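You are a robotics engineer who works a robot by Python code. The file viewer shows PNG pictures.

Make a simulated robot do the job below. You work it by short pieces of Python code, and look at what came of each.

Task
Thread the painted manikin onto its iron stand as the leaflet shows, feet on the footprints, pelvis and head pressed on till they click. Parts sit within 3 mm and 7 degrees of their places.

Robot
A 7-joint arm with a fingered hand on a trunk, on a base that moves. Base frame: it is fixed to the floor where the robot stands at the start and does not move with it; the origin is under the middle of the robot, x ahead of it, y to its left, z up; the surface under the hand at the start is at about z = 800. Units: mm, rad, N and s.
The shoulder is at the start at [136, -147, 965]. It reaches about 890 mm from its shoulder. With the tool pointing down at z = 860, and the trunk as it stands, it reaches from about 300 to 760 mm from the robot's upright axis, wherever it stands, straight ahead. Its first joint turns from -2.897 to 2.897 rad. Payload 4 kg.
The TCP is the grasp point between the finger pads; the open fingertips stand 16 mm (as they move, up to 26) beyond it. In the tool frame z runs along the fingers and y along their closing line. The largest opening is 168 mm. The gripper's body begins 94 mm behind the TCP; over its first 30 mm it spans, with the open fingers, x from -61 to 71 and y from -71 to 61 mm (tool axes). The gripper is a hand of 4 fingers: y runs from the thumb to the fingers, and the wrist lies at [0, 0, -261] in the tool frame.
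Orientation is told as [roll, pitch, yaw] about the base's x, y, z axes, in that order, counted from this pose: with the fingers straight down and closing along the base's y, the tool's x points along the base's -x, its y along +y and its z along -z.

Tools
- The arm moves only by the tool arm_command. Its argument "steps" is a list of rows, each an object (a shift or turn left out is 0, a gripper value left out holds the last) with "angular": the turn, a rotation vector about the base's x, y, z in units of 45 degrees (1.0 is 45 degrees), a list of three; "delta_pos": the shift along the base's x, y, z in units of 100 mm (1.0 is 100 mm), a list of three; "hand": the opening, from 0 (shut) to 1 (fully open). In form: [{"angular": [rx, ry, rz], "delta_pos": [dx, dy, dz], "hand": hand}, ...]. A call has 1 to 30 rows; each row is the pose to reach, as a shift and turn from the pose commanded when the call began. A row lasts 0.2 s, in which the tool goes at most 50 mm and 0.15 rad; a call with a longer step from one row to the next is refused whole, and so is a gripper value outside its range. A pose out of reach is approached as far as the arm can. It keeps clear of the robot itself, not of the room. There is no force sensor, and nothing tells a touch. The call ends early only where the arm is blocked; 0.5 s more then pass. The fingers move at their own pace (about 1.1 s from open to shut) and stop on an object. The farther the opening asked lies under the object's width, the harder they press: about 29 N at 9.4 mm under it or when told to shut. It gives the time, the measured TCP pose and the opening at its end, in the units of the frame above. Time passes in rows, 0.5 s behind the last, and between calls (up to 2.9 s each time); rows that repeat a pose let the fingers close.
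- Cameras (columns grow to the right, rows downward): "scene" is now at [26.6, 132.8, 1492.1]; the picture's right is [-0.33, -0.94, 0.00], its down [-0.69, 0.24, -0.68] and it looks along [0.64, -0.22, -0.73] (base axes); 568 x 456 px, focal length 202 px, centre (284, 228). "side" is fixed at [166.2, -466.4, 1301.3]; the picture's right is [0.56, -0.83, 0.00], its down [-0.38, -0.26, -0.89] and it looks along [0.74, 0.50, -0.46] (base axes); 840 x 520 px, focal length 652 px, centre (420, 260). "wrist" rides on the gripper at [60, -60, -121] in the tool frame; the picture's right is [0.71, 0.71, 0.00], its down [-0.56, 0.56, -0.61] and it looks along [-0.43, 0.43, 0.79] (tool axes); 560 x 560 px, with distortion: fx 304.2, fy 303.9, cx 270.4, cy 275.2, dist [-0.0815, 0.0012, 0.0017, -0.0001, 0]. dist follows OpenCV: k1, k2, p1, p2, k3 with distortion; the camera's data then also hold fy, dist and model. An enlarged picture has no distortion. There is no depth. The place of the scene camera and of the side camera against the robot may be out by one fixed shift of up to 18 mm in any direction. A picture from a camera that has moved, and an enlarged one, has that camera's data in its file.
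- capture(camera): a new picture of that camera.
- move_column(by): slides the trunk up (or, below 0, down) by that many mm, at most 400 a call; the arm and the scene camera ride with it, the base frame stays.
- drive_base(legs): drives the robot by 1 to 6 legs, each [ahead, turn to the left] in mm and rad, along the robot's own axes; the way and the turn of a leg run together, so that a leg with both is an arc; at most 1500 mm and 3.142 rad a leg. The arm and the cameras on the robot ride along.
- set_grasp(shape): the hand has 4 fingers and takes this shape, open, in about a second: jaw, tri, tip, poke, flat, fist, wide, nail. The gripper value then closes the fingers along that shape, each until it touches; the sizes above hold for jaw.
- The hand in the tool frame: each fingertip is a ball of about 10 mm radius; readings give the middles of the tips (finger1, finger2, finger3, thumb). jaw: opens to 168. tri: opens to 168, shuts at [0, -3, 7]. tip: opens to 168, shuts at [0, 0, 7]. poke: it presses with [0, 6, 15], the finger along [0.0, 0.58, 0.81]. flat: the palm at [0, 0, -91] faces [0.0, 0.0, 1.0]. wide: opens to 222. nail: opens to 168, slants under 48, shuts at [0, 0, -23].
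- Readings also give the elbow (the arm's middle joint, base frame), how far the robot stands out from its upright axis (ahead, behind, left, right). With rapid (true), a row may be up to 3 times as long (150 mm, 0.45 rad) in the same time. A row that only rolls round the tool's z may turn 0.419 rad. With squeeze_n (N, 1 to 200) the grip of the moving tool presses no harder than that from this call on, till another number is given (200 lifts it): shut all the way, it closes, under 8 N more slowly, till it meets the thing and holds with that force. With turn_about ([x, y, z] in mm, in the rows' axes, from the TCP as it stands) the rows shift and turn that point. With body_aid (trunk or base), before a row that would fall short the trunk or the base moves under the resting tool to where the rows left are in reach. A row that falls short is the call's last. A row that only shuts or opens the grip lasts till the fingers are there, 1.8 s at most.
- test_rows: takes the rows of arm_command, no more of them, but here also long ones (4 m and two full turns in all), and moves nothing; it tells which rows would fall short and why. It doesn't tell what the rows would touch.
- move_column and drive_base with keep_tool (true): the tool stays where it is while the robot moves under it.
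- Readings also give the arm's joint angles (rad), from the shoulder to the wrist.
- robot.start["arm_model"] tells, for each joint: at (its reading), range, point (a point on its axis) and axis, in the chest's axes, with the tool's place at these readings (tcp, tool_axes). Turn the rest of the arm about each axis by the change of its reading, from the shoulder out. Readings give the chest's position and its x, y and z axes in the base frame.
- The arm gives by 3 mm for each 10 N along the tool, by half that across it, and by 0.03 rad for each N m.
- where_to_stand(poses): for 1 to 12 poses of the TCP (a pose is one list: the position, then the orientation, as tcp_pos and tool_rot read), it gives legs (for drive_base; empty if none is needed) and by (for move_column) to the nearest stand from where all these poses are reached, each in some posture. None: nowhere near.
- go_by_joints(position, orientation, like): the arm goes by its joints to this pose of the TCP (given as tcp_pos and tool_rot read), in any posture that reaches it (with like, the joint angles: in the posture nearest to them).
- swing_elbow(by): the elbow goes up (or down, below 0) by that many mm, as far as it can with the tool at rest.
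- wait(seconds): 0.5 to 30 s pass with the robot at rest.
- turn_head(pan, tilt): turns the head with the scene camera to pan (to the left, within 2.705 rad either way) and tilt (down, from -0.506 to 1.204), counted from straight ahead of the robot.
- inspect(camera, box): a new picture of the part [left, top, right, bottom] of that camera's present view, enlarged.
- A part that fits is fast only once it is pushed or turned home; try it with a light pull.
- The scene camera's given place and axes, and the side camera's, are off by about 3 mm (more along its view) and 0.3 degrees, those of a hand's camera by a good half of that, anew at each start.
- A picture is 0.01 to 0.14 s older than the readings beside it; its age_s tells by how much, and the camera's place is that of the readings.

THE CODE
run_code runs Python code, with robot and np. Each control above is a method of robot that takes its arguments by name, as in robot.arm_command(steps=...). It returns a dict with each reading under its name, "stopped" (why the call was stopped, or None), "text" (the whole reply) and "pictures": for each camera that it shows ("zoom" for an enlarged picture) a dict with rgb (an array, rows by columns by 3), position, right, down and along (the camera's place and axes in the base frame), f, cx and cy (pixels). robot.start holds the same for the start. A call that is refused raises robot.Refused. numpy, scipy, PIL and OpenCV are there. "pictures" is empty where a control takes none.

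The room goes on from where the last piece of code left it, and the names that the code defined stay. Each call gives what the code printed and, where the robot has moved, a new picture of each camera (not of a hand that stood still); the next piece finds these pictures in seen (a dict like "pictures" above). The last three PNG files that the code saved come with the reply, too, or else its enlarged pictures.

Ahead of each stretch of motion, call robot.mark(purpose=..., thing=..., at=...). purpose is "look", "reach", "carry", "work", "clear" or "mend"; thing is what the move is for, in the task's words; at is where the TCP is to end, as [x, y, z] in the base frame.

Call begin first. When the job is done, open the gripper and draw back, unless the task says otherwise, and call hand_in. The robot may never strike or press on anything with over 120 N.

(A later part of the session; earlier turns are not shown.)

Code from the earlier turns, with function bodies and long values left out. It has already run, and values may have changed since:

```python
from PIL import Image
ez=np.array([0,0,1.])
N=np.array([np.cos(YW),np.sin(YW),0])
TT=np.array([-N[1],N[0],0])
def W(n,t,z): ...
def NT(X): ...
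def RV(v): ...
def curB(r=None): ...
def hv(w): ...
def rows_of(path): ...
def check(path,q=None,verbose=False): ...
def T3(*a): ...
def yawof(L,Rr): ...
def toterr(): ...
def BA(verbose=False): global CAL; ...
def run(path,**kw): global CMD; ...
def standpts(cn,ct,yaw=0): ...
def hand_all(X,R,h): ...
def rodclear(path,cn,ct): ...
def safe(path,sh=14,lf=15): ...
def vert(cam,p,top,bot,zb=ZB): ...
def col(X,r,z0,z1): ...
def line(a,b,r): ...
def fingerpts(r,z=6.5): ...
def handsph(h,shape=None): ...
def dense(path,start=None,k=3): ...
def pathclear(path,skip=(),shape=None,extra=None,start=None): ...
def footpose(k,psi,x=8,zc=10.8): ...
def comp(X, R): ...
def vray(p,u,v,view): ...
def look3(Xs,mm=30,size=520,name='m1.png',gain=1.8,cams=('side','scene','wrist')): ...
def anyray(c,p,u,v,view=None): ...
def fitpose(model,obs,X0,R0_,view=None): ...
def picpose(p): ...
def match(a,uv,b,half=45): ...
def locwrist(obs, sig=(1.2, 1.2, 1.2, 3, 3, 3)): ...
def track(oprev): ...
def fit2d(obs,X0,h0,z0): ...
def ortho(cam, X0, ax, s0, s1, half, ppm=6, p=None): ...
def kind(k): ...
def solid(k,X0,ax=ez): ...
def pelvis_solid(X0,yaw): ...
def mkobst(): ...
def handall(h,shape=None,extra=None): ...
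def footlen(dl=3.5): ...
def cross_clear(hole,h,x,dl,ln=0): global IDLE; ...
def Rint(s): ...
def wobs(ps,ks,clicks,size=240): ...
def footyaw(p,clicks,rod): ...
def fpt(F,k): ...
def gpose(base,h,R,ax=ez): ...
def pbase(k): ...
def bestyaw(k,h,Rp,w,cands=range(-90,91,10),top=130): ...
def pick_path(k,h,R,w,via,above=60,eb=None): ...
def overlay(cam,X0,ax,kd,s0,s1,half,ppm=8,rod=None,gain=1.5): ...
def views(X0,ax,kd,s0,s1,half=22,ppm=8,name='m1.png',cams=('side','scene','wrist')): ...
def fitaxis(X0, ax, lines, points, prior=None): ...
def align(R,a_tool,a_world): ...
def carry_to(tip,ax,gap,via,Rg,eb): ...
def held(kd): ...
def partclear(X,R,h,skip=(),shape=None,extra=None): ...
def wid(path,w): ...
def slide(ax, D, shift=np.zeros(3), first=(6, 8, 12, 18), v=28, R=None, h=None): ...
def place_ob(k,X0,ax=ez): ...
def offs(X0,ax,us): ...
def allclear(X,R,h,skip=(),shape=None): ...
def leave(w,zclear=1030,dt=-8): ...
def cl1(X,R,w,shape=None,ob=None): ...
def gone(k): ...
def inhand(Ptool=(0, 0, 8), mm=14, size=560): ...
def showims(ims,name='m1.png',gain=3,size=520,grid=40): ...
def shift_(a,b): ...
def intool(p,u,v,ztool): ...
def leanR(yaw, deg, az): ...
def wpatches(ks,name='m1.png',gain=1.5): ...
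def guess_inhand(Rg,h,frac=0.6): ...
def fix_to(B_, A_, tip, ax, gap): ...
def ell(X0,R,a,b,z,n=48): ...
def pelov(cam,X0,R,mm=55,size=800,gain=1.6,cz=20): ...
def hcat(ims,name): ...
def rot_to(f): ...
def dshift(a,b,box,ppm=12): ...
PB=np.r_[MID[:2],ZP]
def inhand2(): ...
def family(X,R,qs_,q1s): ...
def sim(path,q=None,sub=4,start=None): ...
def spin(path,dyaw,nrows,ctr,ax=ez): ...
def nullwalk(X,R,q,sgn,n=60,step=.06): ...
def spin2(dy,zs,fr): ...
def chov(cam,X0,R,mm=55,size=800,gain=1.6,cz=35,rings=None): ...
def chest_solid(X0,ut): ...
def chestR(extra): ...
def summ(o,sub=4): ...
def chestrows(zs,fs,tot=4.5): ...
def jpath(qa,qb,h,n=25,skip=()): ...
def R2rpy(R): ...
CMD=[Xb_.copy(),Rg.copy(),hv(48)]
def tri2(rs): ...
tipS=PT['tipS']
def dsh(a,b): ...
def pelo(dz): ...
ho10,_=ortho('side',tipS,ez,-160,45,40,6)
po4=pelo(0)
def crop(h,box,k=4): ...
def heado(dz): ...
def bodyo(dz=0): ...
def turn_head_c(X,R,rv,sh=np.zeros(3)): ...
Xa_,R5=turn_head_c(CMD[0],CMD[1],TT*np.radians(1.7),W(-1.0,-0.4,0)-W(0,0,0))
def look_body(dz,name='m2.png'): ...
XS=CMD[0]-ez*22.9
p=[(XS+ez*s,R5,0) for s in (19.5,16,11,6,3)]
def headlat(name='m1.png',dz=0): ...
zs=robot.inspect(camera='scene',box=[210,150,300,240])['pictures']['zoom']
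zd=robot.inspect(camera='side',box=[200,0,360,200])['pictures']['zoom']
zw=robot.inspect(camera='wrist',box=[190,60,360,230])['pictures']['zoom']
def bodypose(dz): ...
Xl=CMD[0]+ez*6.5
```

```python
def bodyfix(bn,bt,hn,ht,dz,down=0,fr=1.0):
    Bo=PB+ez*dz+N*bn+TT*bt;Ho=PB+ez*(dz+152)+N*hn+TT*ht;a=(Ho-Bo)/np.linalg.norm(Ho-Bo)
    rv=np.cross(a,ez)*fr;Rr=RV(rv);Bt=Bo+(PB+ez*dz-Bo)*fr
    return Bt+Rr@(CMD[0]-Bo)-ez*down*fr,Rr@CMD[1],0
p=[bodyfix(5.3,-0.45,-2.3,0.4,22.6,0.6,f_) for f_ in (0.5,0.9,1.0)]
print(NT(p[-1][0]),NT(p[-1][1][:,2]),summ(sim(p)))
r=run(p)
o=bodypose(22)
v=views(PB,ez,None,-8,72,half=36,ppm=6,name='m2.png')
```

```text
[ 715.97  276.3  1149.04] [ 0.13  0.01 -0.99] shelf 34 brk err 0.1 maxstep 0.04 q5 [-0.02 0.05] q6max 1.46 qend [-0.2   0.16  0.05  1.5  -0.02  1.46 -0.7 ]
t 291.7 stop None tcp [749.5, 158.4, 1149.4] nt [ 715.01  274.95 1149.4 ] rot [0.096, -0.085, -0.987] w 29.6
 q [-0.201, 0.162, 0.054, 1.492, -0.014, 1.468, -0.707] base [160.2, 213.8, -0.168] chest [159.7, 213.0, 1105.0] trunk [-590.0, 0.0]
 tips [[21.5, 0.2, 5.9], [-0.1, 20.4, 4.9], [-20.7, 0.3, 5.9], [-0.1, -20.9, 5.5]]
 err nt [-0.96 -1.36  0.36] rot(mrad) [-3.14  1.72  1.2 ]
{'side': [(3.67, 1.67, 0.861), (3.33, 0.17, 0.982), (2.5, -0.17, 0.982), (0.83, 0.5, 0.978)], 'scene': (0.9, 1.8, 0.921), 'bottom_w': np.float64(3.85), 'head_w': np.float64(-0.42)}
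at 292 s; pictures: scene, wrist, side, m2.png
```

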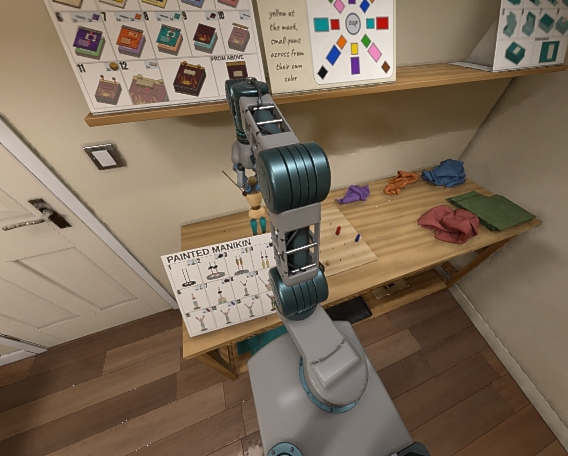

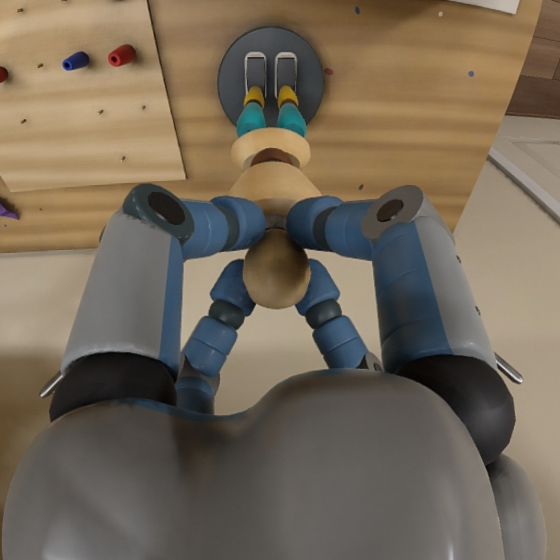

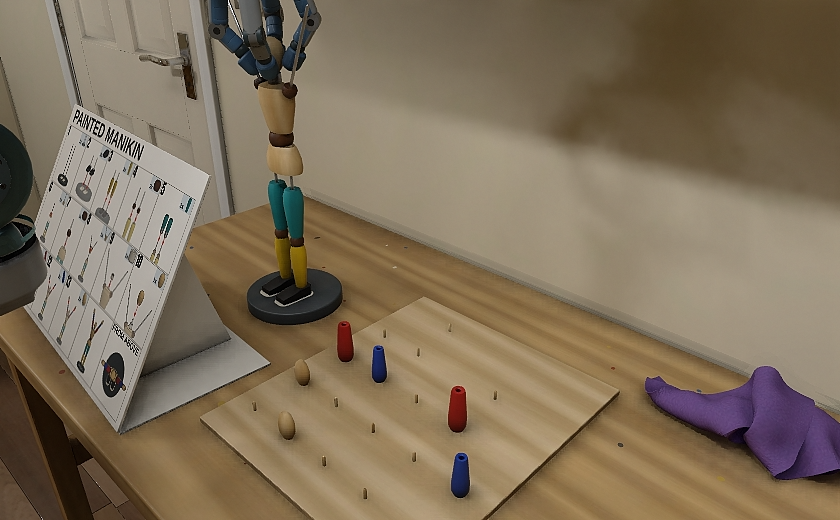

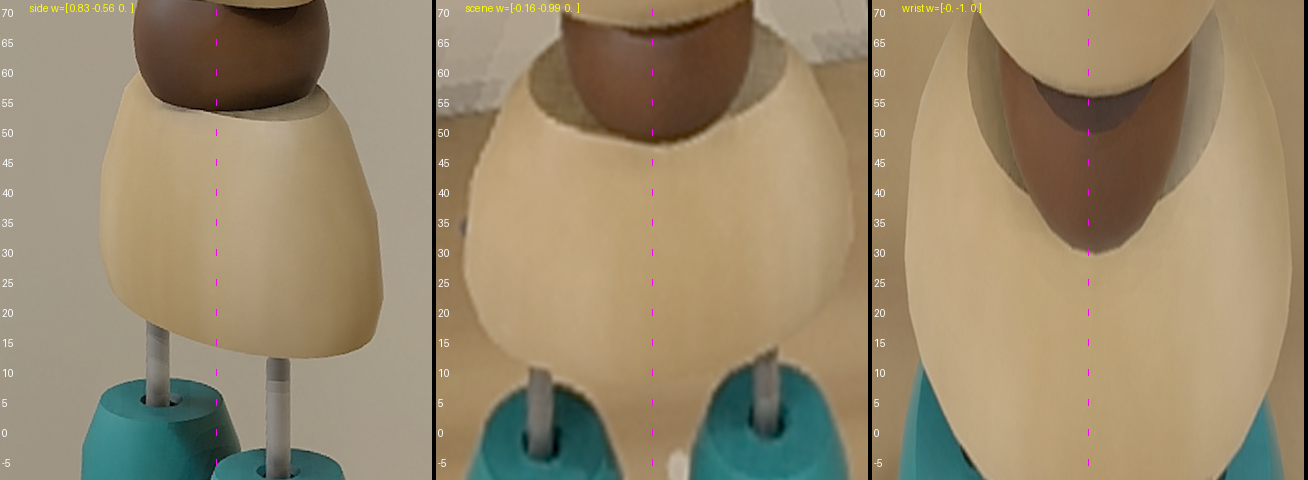

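```python
def bodymove(db,dh,dz,down):
    Bo=PB+ez*dz;Db=N*db[0]+TT*db[1];Dh=N*dh[0]+TT*dh[1]
    rv=np.cross(ez,(Dh-Db)/152.);Rr=RV(rv)
    return Bo+Db+Rr@(CMD[0]-Bo)-ez*down,Rr@CMD[1],0
p=[bodymove((-6.2*f_,1.3),(-3.1*f_,0.8),22.1,d_) for f_,d_ in ((0.78,0.3),(0.93,2.0),(1.03,4.0),(1.05,5.8))]
print(NT(p[-1][0]),NT(p[-1][1][:,2]),summ(sim(p)))
r=run(p)
o=bodypose(18)
v=views(PB,ez,None,-12,68,half=36,ppm=6,name='m2.png')
```

```text
[ 712.58  277.13 1143.2 ] [ 0.11  0.01 -0.99] shelf 33 brk err 0.1 maxstep 0.05 q5 [-0.07 -0.01] q6max 1.48 qend [-0.18  0.15  0.06  1.51 -0.06  1.47 -0.66]
t 293.0 stop None tcp [746.5, 159.5, 1143.1] nt [ 711.88  275.56 1143.1 ] rot [0.089, -0.066, -0.987] w 29.6
 q [-0.175, 0.141, 0.051, 1.511, -0.073, 1.466, -0.649] base [160.2, 213.8, -0.168] chest [159.6, 212.8, 1105.0] trunk [-590.0, 0.0]
 tips [[21.3, 0.3, 5.3], [-0.1, 20.4, 4.9], [-20.7, 0.3, 5.9], [-0.1, -20.9, 5.5]]
 err nt [-0.7  -1.57 -0.1 ] rot(mrad) [ 2.87 -1.71  0.68]
{'side': [(-0.17, 0.0, 0.861), (-0.5, -1.33, 0.981), (-1.17, -1.5, 0.985), (-2.67, -1.17, 0.982)], 'scene': (0.3, -2.5, 0.967), 'bottom_w': np.float64(-0.02), 'head_w': np.float64(-3.76)}
at 293 s; pictures: scene, wrist, side, m2.png
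```

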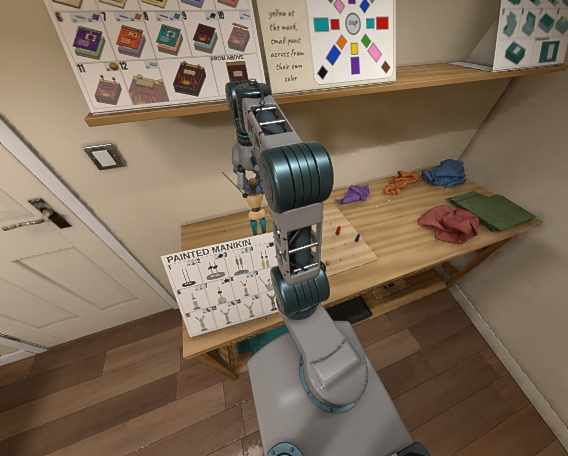

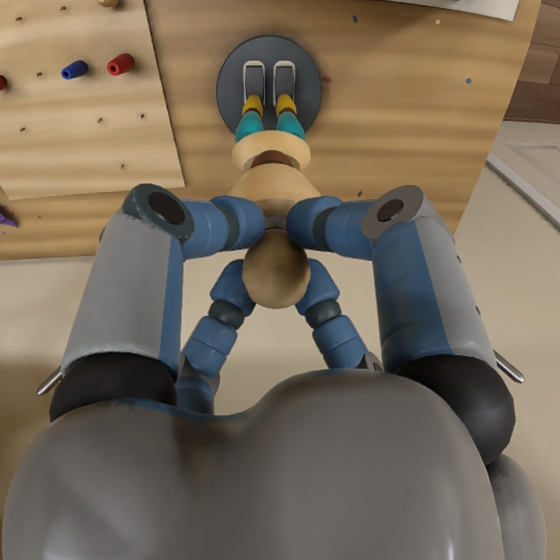

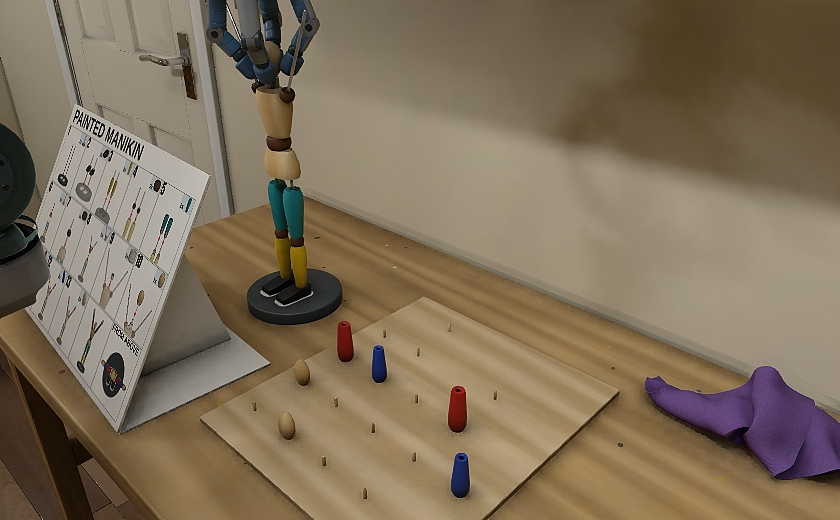

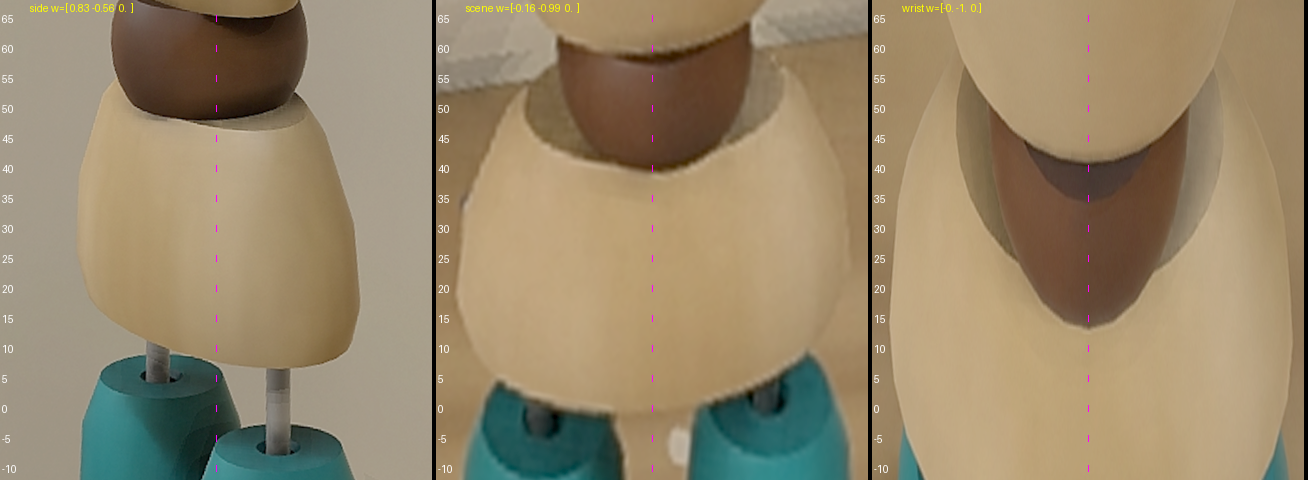

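```python
Xc0=CMD[0].copy();R6=CMD[1].copy()
p=[(Xc0+N*a_+TT*0.0-ez*d_,R6,0) for a_,d_ in ((0.8,2),(2.2,4.5),(3.4,8),(3.8,11.5),(3.8,13.5))]
print(summ(sim(p)))
r=run(p)
o=bodypose(3.2)
v=views(PB,ez,None,-22,58,half=36,ppm=6,name='m2.png');v=headlat(dz=3.2)
```

```text
shelf 31 brk err 0.1 maxstep 0.02 q5 [-0.07 -0.04] q6max 1.47 qend [-0.19  0.15  0.07  1.54 -0.04  1.42 -0.68]
t 294.6 stop None tcp [751.1, 158.4, 1130.5] nt [ 716.59  275.2  1130.5 ] rot [0.087, -0.066, -0.987] w 29.6
 q [-0.182, 0.147, 0.065, 1.545, -0.049, 1.422, -0.672] base [160.2, 213.8, -0.168] chest [159.7, 212.8, 1105.0] trunk [-590.0, 0.0]
 tips [[21.3, 0.3, 5.3], [-0.1, 20.4, 4.9], [-20.7, 0.3, 5.9], [-0.1, -20.9, 5.5]]
 err nt [ 0.22 -1.93  0.8 ] rot(mrad) [ 1.52 -0.24  0.54]
{'side': [(0.17, -0.67, 0.984), (0.17, -0.5, 0.99), (0.17, -0.5, 0.997), (0.67, -0.5, 0.987)], 'scene': (0.1, -0.4, 0.992), 'bottom_w': np.float64(0.06), 'head_w': np.float64(0.85)}
at 295 s; pictures: scene, wrist, side, m2.png, m1.png
```

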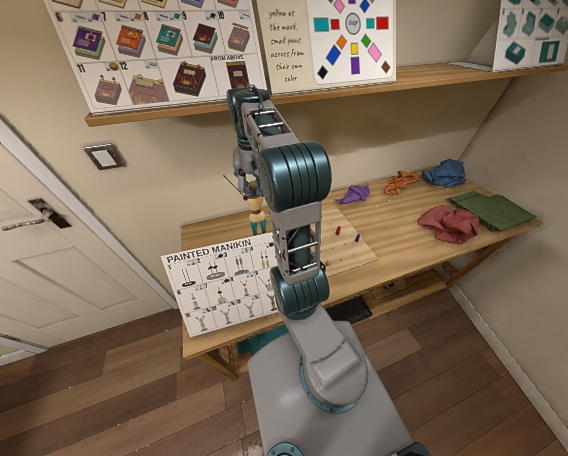

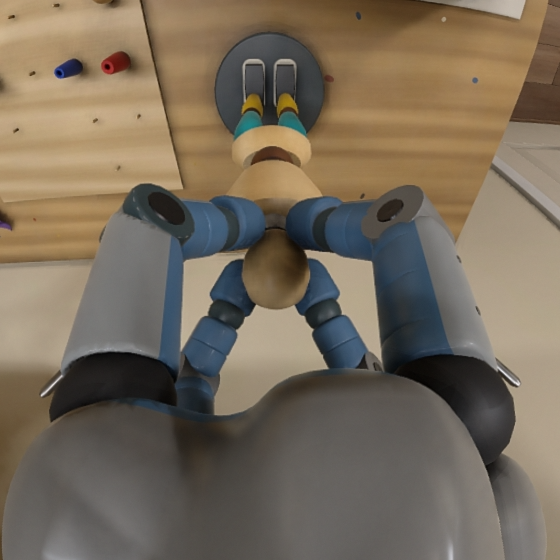

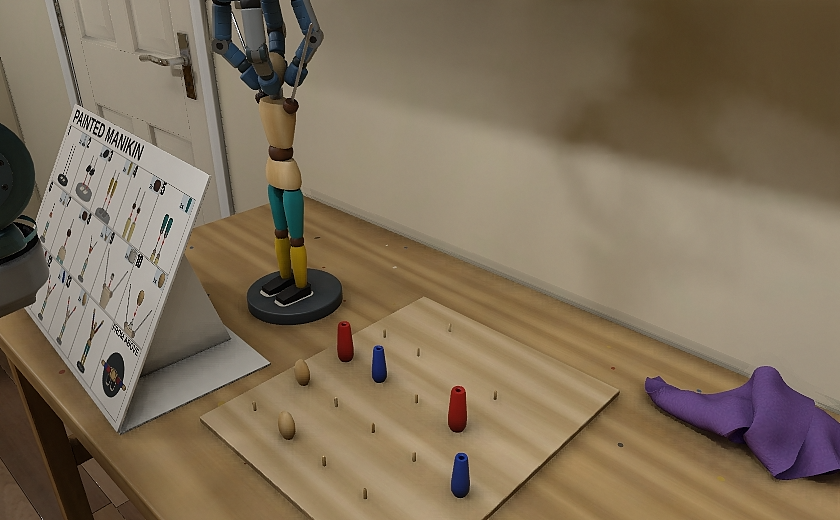

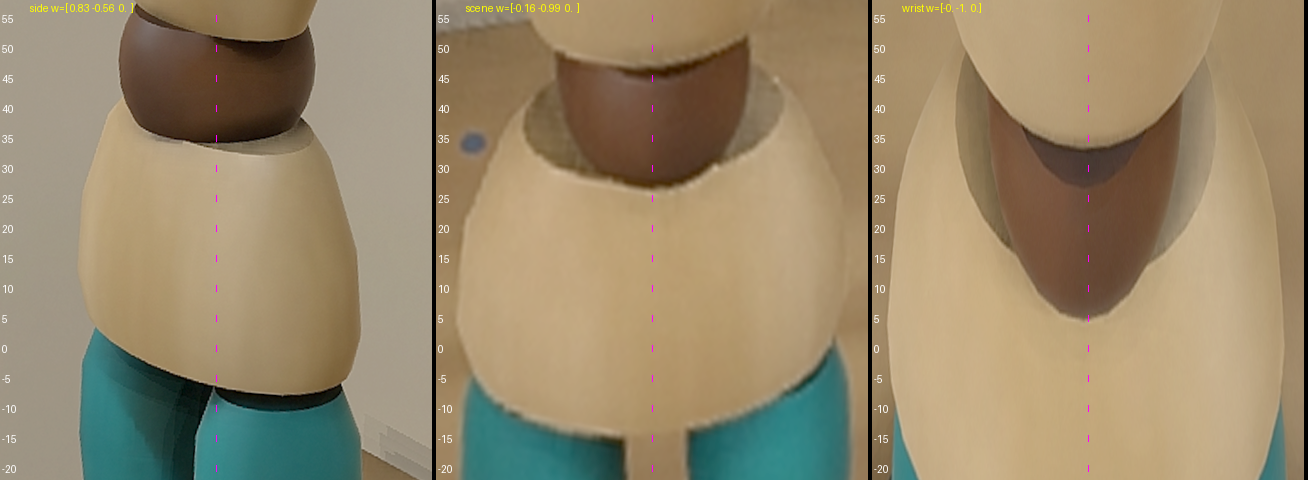

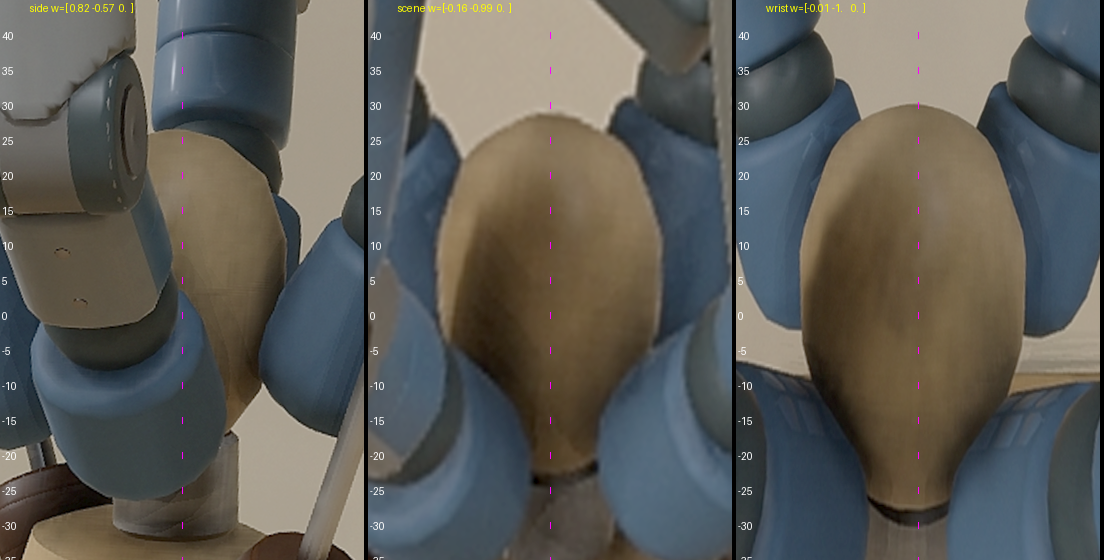

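```python
X10=CMD[0]+W(-0.9,-0.6,0)-W(0,0,0);X10[2]=1142.0
p=[(CMD[0]-ez*1.2,R6,0),(CMD[0]-ez*1.2,R6,hv(40)),(CMD[0]+ez*5,R6,hv(40)),(X10,R6,hv(38))]
robot.mark(purpose='mend',thing='pelvis',at=[float(x) for x in X10])
r=run(p)
o=bodypose(0)
v=views(PB,ez,None,-22,58,half=36,ppm=6,name='m2.png');v=headlat(dz=0)
Image.fromarray(np.clip(robot.inspect(camera='wrist',box=[200,180,350,330])['pictures']['zoom']['rgb']*1.5,0,255).astype(np.uint8)).save('m3.png')
```

```text
t 296.3 stop None tcp [749.0, 159.2, 1142.1] nt [ 714.39  275.66 1142.1 ] rot [0.089, -0.066, -0.987] w 37.9
 q [-0.178, 0.141, 0.063, 1.506, -0.065, 1.461, -0.658] base [160.2, 213.8, -0.168] chest [159.5, 212.8, 1105.0] trunk [-590.0, 0.0]
 tips [[27.5, 0.5, 7.0], [0.1, 27.6, 7.1], [-28.4, -0.2, 5.8], [-0.4, -27.4, 7.1]]
 err nt [-1.08 -0.87  0.1 ] rot(mrad) [ 2.87 -1.71  0.68]
{'side': [(0.0, 1.0, 0.992), (-0.17, 1.17, 0.99), (-0.17, 1.17, 0.996), (-0.17, 1.17, 0.995)], 'scene': (0.1, 1.0, 0.996), 'bottom_w': np.float64(-0.08), 'head_w': np.float64(-0.25)}
at 296 s; pictures: scene, wrist, side, m2.png, m1.png, m3.png
```

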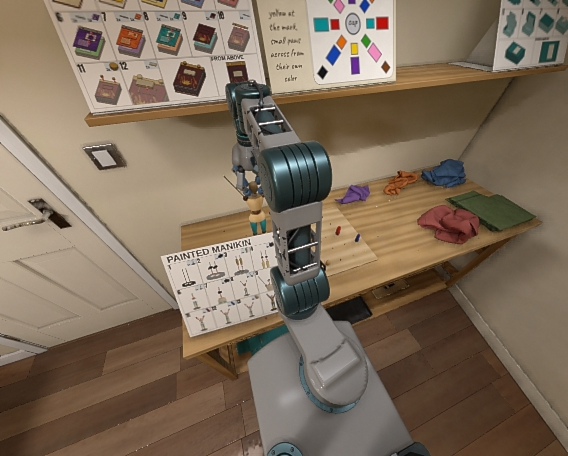

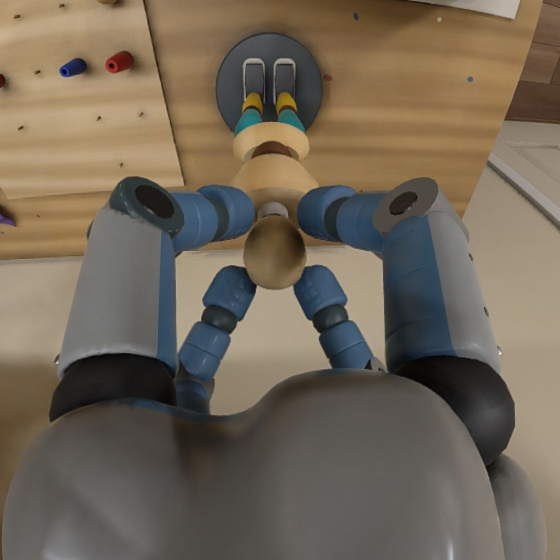

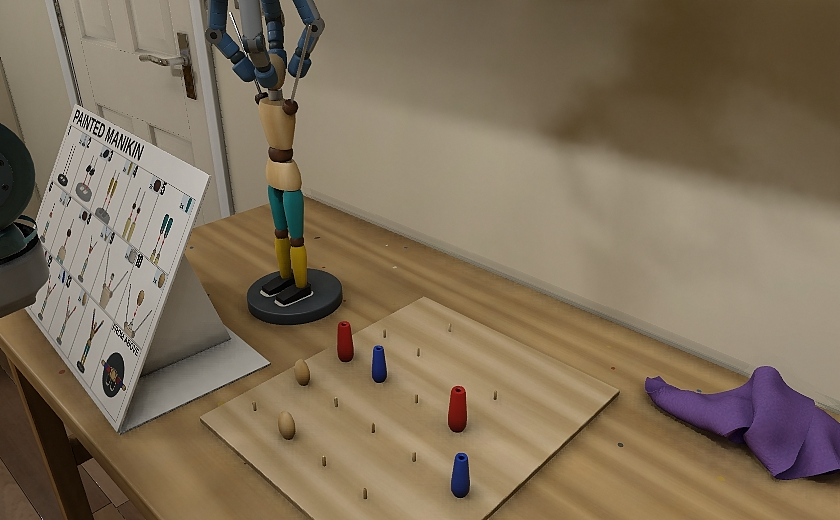

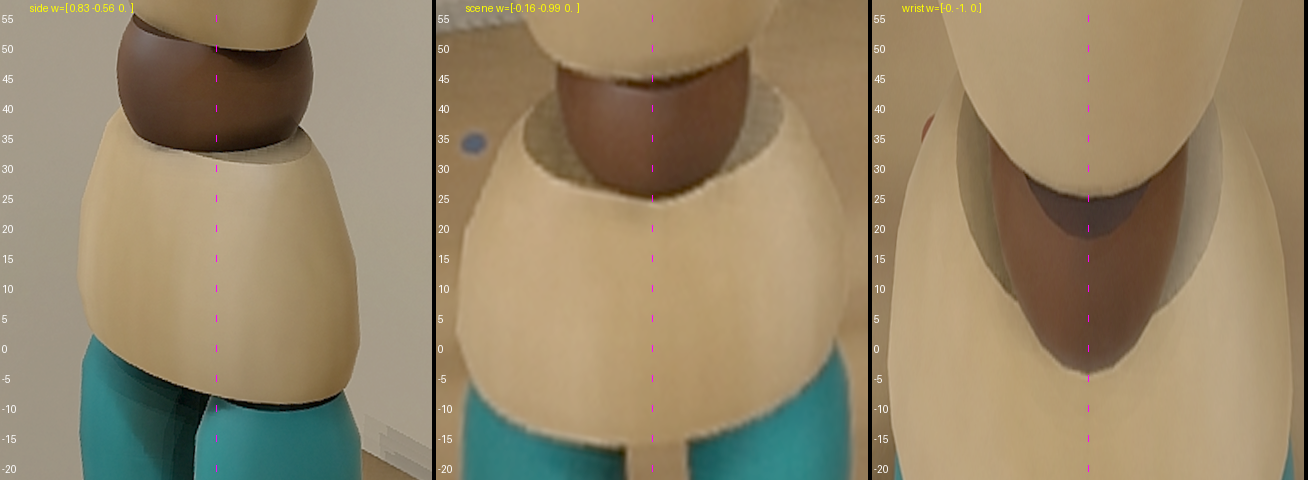

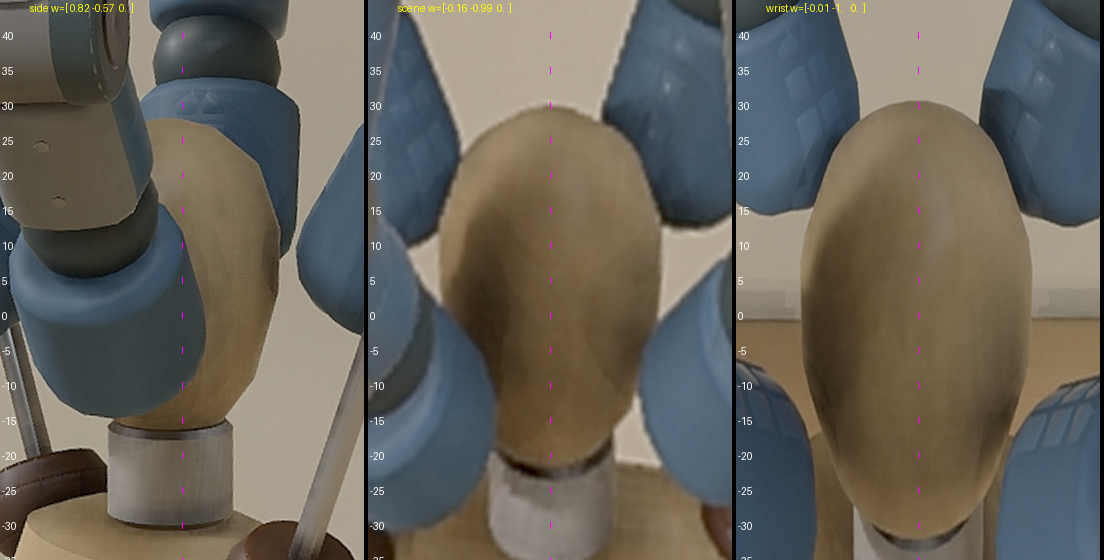

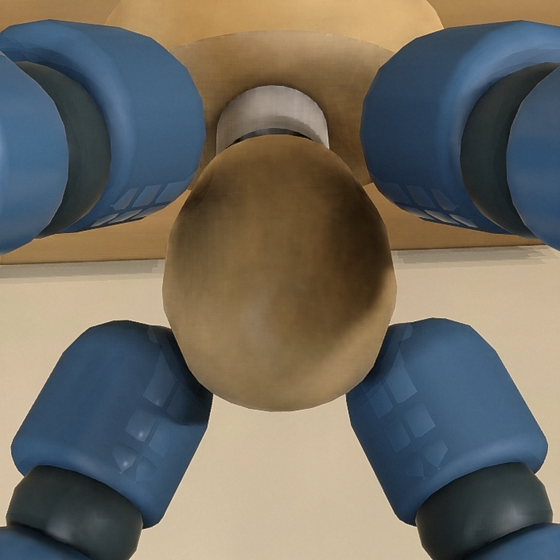

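```python
X11=X10-ez*1.6
p=[(X11,R6,hv(36)),(X11,R6,hv(36)),(X11,R6,0),(X11-ez*1.5,R6,0),(X11-ez*3.0,R6,0)]
robot.mark(purpose='work',thing='pelvis',at=[float(x) for x in X11-ez*5])
r=run(p,squeeze_n=8)
o=bodypose(0)
v=headlat(dz=0)
```

```text
t 298.2 stop None tcp [748.5, 159.5, 1137.8] nt [ 713.85  275.87 1137.8 ] rot [0.089, -0.066, -0.987] w 26.9
 q [-0.178, 0.143, 0.061, 1.52, -0.061, 1.449, -0.661] base [160.2, 213.8, -0.168] chest [159.3, 212.8, 1105.1] trunk [-590.0, 0.0]
 tips [[23.1, 0.7, 6.0], [0.0, 22.8, 7.3], [-23.6, 0.9, 6.6], [0.6, -23.1, 7.0]]
 err nt [-1.62 -0.65  0.4 ] rot(mrad) [ 2.87 -1.71  0.68]
{'side': [(0.0, 0.0, 0.999), (0.0, 0.0, 0.998), (0.0, 0.0, 0.998), (-0.17, 0.0, 0.996)], 'scene': (0.1, -0.1, 0.998), 'bottom_w': np.float64(0.04), 'head_w': np.float64(-0.23)}
at 298 s; pictures: scene, wrist, side, m1.png
```

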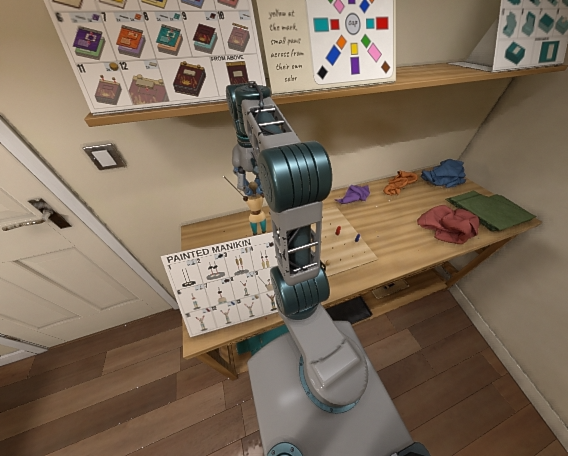

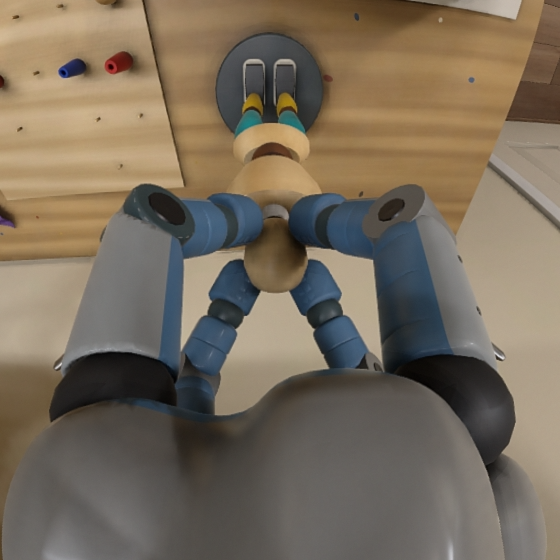

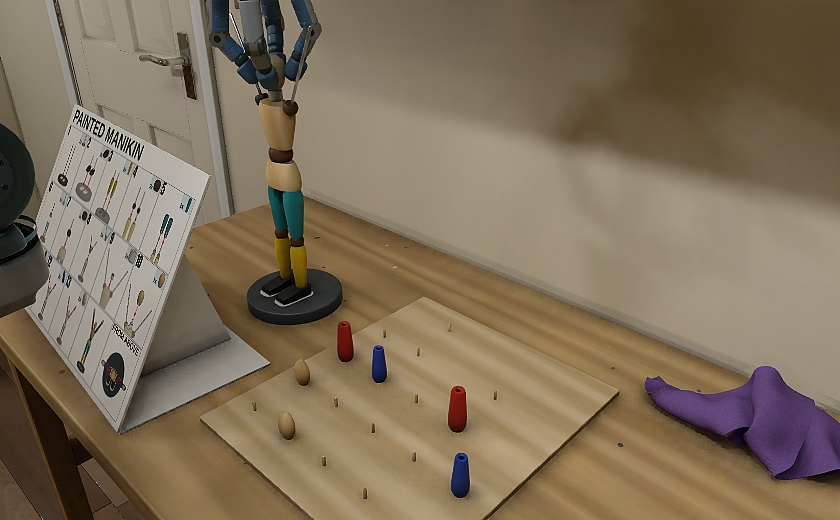

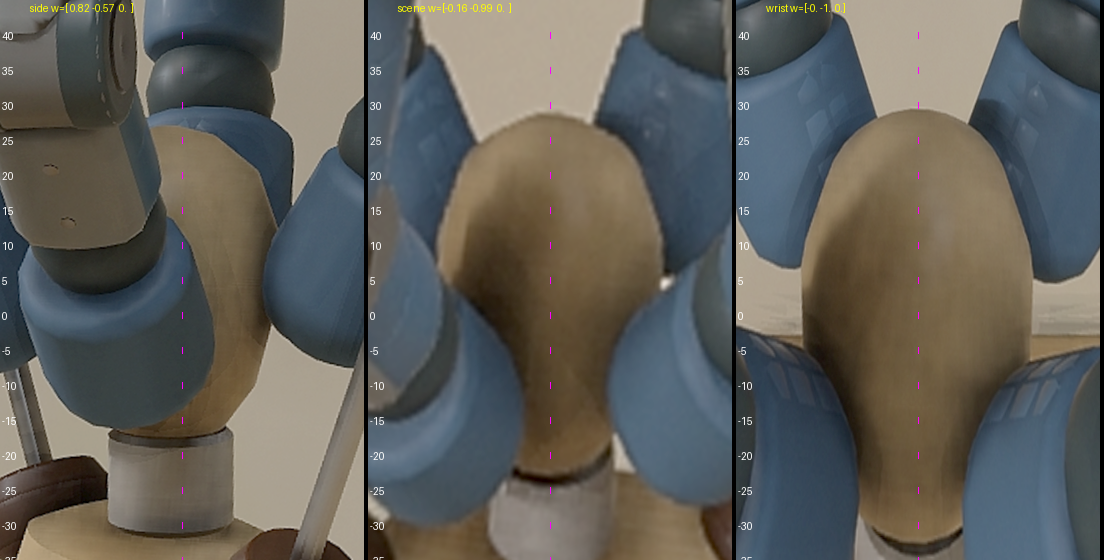

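```python
ho17,_=ortho('side',tipS,ez,-160,45,40,6)
Xp=CMD[0].copy()
p=[(Xp,R6,0),(Xp+ez*1.5,R6,0),(Xp+ez*3.0,R6,0),(Xp+ez*4.5,R6,0)]
robot.mark(purpose='work',thing='head',at=[float(x) for x in p[-1][0]])
r=run(p,squeeze_n=1.5)
o=bodypose(0)
ho18,_=ortho('side',tipS,ez,-160,45,40,6)
print('head',dshift(ho17,ho18,(215,105,275,150),6),'chin',dshift(ho17,ho18,(235,330,290,400),6),'fingers',dshift(ho17,ho18,(20,20,190,180),6))
v=headlat(dz=0)
```

```text
t 299.4 stop None tcp [751.0, 159.0, 1141.6] nt [ 716.4   275.78 1141.6 ] rot [0.089, -0.066, -0.987] w 29.0
 q [-0.173, 0.14, 0.068, 1.496, -0.072, 1.466, -0.651] base [160.2, 213.8, -0.168] chest [159.6, 212.8, 1105.0] trunk [-590.0, 0.0]
 tips [[23.6, 1.0, 7.1], [0.3, 23.9, 6.8], [-24.4, -0.4, 5.6], [0.0, -24.4, 7.2]]
 err nt [ 0.92 -0.75 -0.3 ] rot(mrad) [ 2.87 -1.71  0.68]
{'side': [(0.17, 1.33, 0.991), (0.0, 1.5, 0.988), (0.17, 1.5, 0.995), (0.67, 1.5, 0.996)], 'scene': (0.1, 1.7, 0.995), 'bottom_w': np.float64(-0.01), 'head_w': np.float64(0.87)}
head (-15.33, -37.5, 0.865) chin (0.83, 1.5, 0.962) fingers (0.67, 3.33, 0.736)
at 299 s; pictures: scene, wrist, side, m1.png
```

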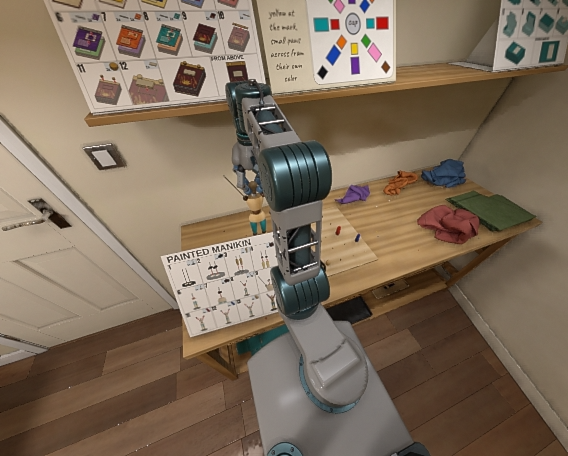

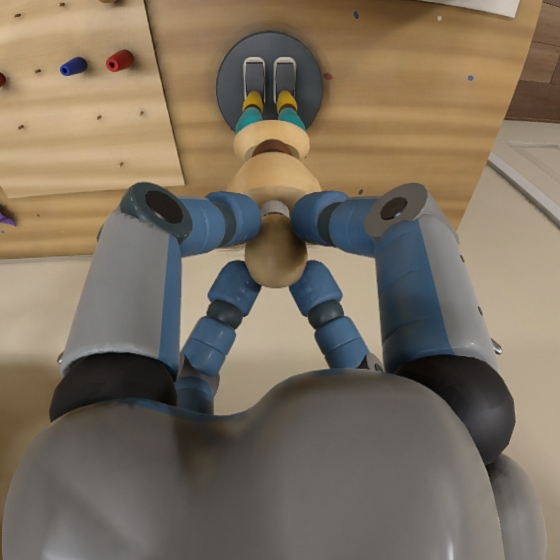

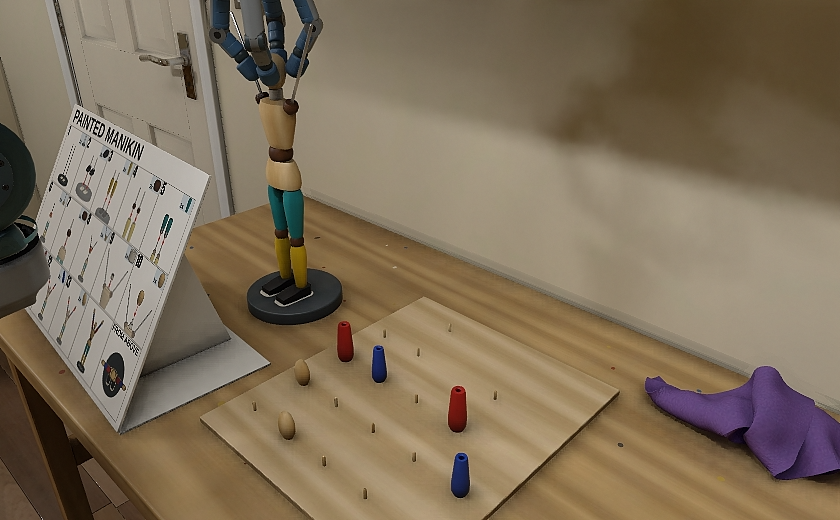

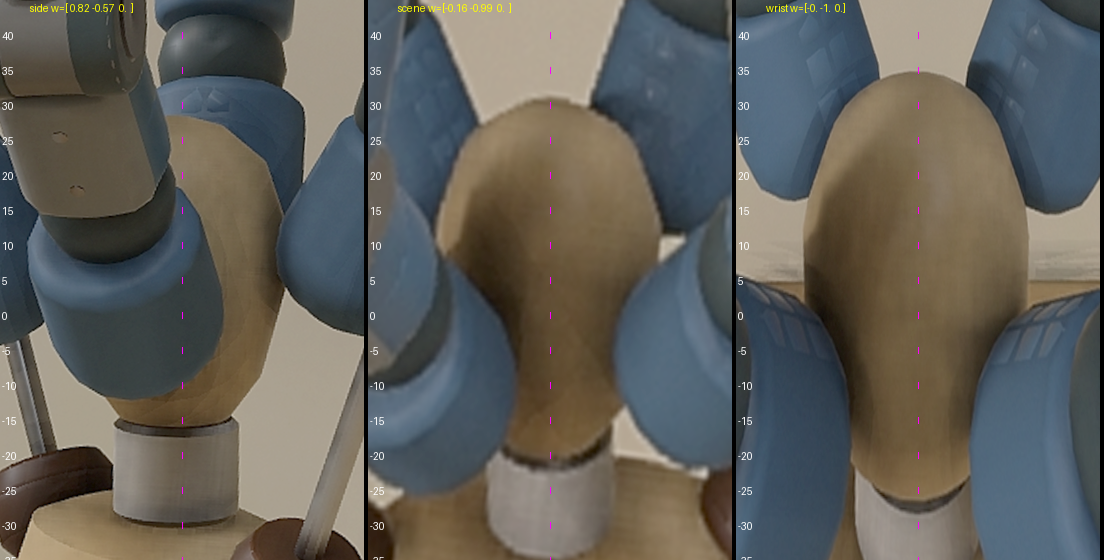

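```python
X12=X11+N*0.3
p=[(X12+ez*s,R6,0) for s in (0.5,-1.5,-3.5,-5.5,-5.5)]
robot.mark(purpose='work',thing='pelvis',at=[float(x) for x in p[-1][0]])
r=run(p,squeeze_n=12)
o=bodypose(0)
ho19,_=ortho('side',tipS,ez,-160,45,40,6)
print('chin',dshift(ho17,ho19,(235,330,290,400),6),'fingers',dshift(ho17,ho19,(20,20,190,180),6))
v=headlat(dz=0)
```

```text
t 300.5 stop None tcp [748.9, 160.4, 1140.1] nt [ 714.11  276.83 1140.1 ] rot [0.092, -0.072, -0.988] w 28.2
 q [-0.178, 0.143, 0.059, 1.522, -0.061, 1.445, -0.661] base [160.2, 213.8, -0.168] chest [158.4, 212.6, 1106.3] trunk [-590.0, 0.0]
 tips [[23.0, -0.2, 5.2], [0.1, 23.0, 6.3], [-21.9, 0.5, 6.5], [0.5, -22.2, 6.1]]
 err nt [-1.67  0.3   5.2 ] rot(mrad) [ 0.47 -7.97 -0.11]
{'side': [(0.0, -0.67, 0.997), (-0.17, -0.67, 0.992), (-0.17, -0.67, 0.995), (-0.33, -0.67, 0.995)], 'scene': (-0.1, -0.8, 0.996), 'bottom_w': np.float64(-0.04), 'head_w': np.float64(-0.46)}
chin (-0.33, -0.67, 0.976) fingers (-0.67, 0.67, 0.828)
at 302 s; pictures: scene, wrist, side, m1.png
```

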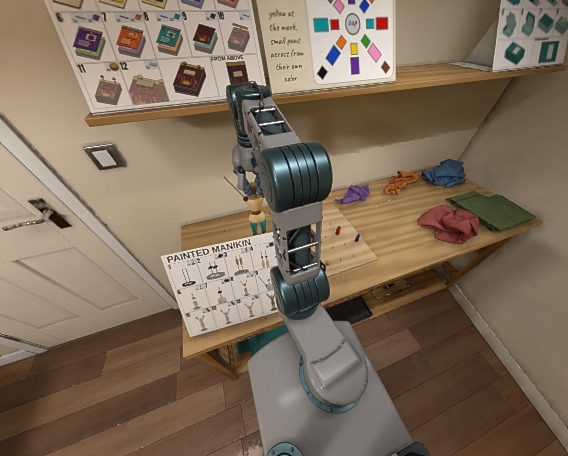

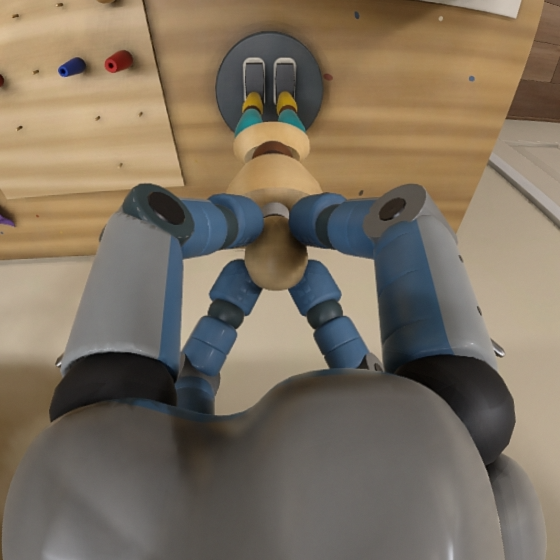

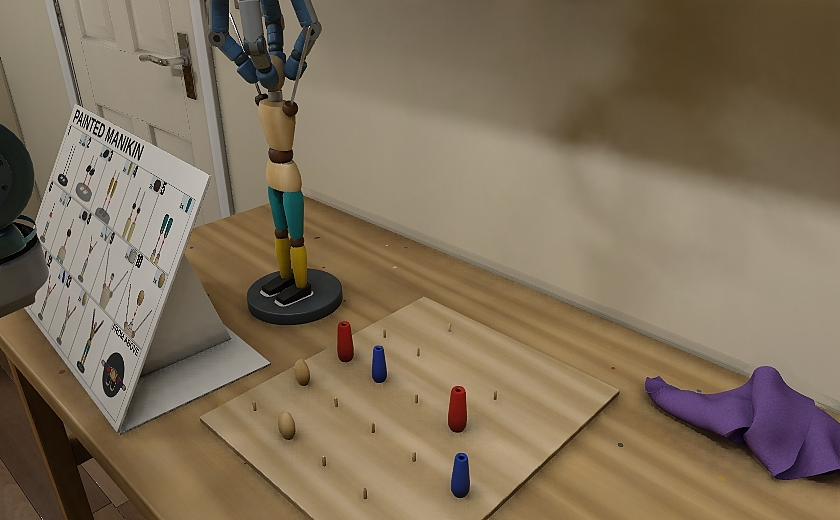

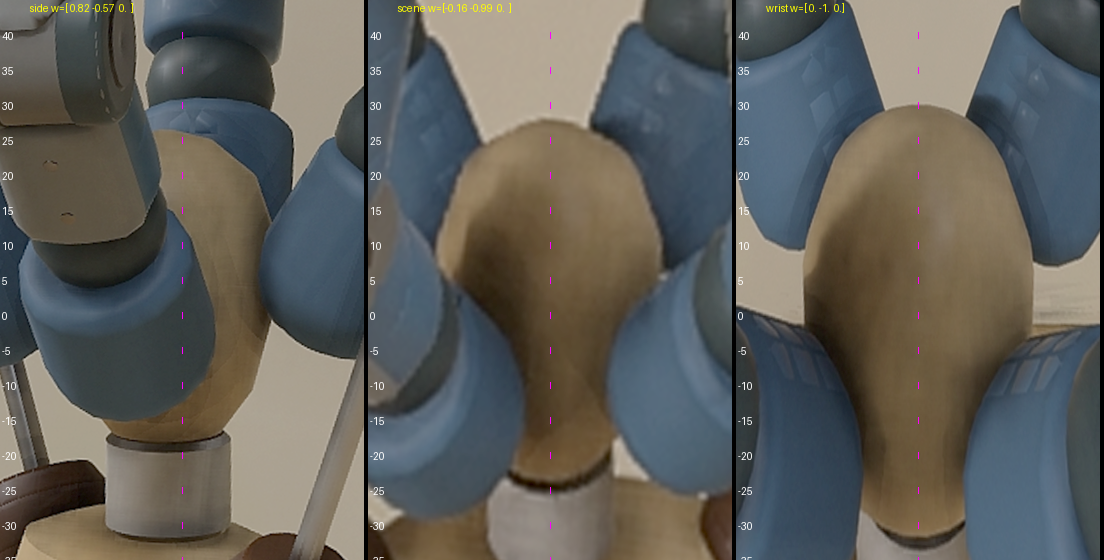

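```python
X13=X11+N*0.0
p=[(X13+ez*s,R6,0) for s in (-1.5,3,9,14,15.5,15.5,11,6,3,2)]+[(X13+ez*2,R6,hv(36))]
print(summ(sim(p)))
robot.mark(purpose='mend',thing='pelvis',at=[float(x) for x in p[-1][0]])
r=run(p,squeeze_n=7)
o=bodypose(0)
v=headlat(dz=0)
```

```text
shelf 29 hand err 0.1 maxstep 0.02 q5 [-0.10 -0.05] q6max 1.51 qend [-0.18  0.14  0.07  1.5  -0.06  1.46 -0.66]
t 305.4 stop None tcp [749.9, 158.4, 1142.7] nt [ 715.41  275.01 1142.7 ] rot [0.089, -0.069, -0.987] w 36.0
 q [-0.171, 0.134, 0.065, 1.504, -0.066, 1.461, -0.654] base [160.2, 213.8, -0.168] chest [159.5, 211.9, 1105.0] trunk [-590.0, 0.0]
 tips [[27.4, 0.0, 6.2], [-0.2, 27.2, 6.6], [-26.7, 0.1, 5.9], [-0.2, -26.5, 6.1]]
 err nt [-0.07 -1.52  0.3 ] rot(mrad) [ 0.66 -3.74  0.68]
{'side': [(0.0, 1.0, 0.99), (-0.17, 1.17, 0.991), (-0.17, 1.17, 0.996), (-0.33, 1.17, 0.996)], 'scene': (-0.1, 1.0, 0.996), 'bottom_w': np.float64(-0.04), 'head_w': np.float64(-0.46)}
at 305 s; pictures: scene, wrist, side, m1.png
```

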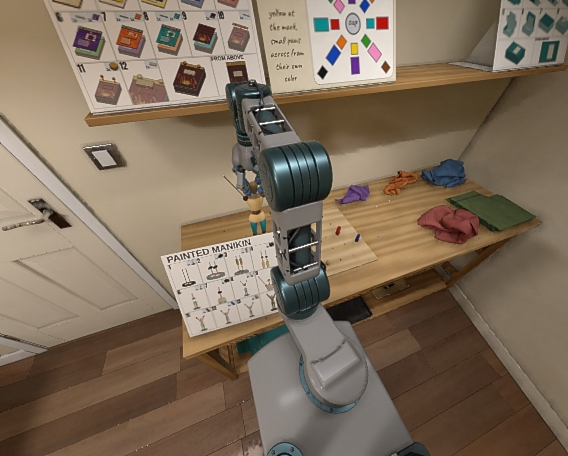

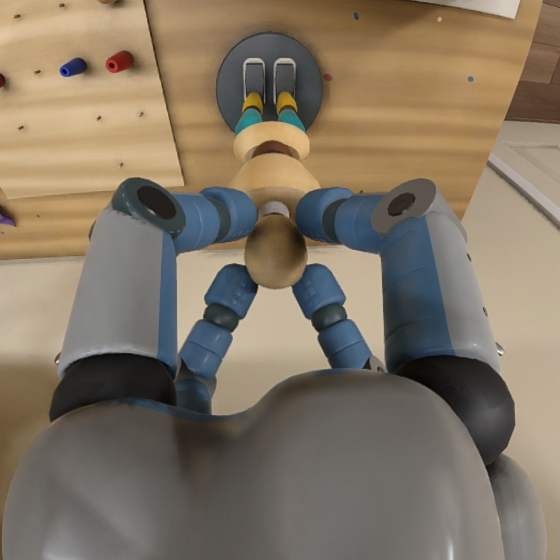

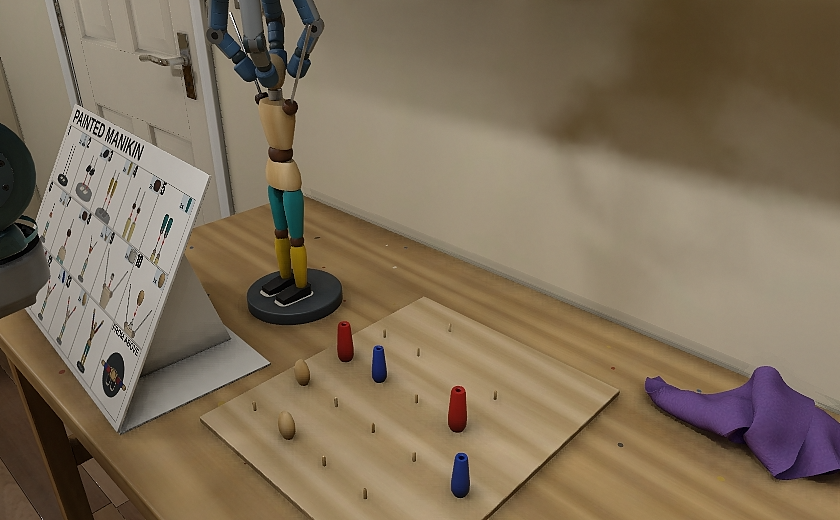

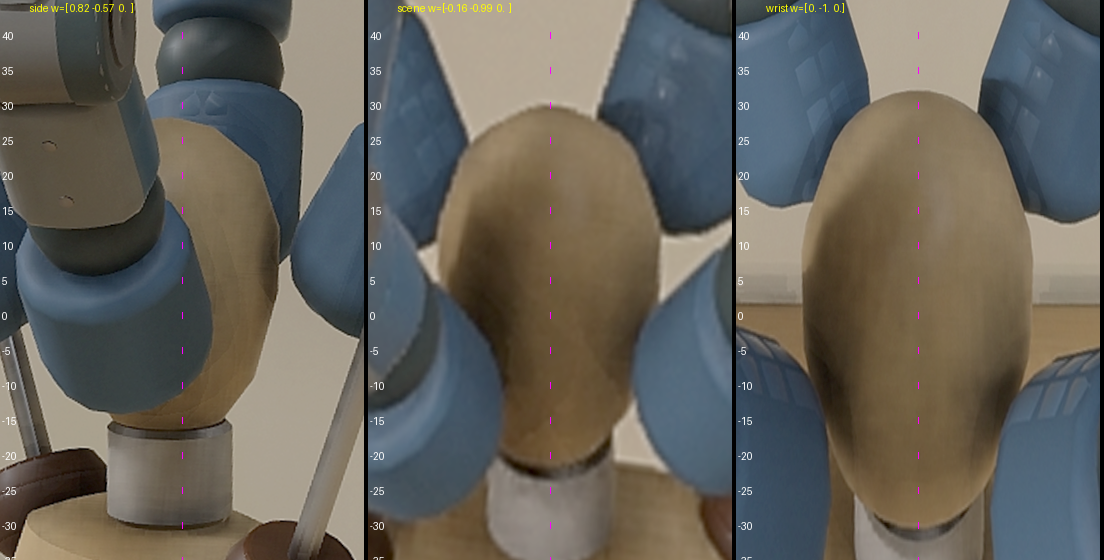

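```python
X14=X11+TT*0.3
p=[(X14,R6,hv(36)),(X14,R6,0),(X14-ez*1.5,R6,0),(X14-ez*3.2,R6,0)]
robot.mark(purpose='work',thing='pelvis',at=[float(x) for x in p[-1][0]])
r=run(p,squeeze_n=7)
o=bodypose(0)
v=headlat(dz=0)
```

```text
t 307.1 stop None tcp [749.9, 159.5, 1140.0] nt [ 715.24  276.1  1140.  ] rot [0.089, -0.069, -0.987] w 29.5
 q [-0.175, 0.136, 0.063, 1.517, -0.058, 1.45, -0.661] base [160.2, 213.8, -0.168] chest [159.4, 212.0, 1105.1] trunk [-590.0, 0.0]
 tips [[23.1, 0.0, 6.1], [-0.3, 23.0, 7.5], [-22.6, -1.2, 5.8], [0.3, -22.6, 5.7]]
 err nt [-0.24 -0.73  2.8 ] rot(mrad) [ 0.66 -3.74  0.68]
{'side': [(0.0, 0.83, 0.992), (-0.17, 1.0, 0.986), (-0.17, 1.0, 0.995), (-0.17, 1.0, 0.995)], 'scene': (-0.2, 0.9, 0.996), 'bottom_w': np.float64(-0.08), 'head_w': np.float64(-0.25)}
at 307 s; pictures: scene, wrist, side, m1.png
```

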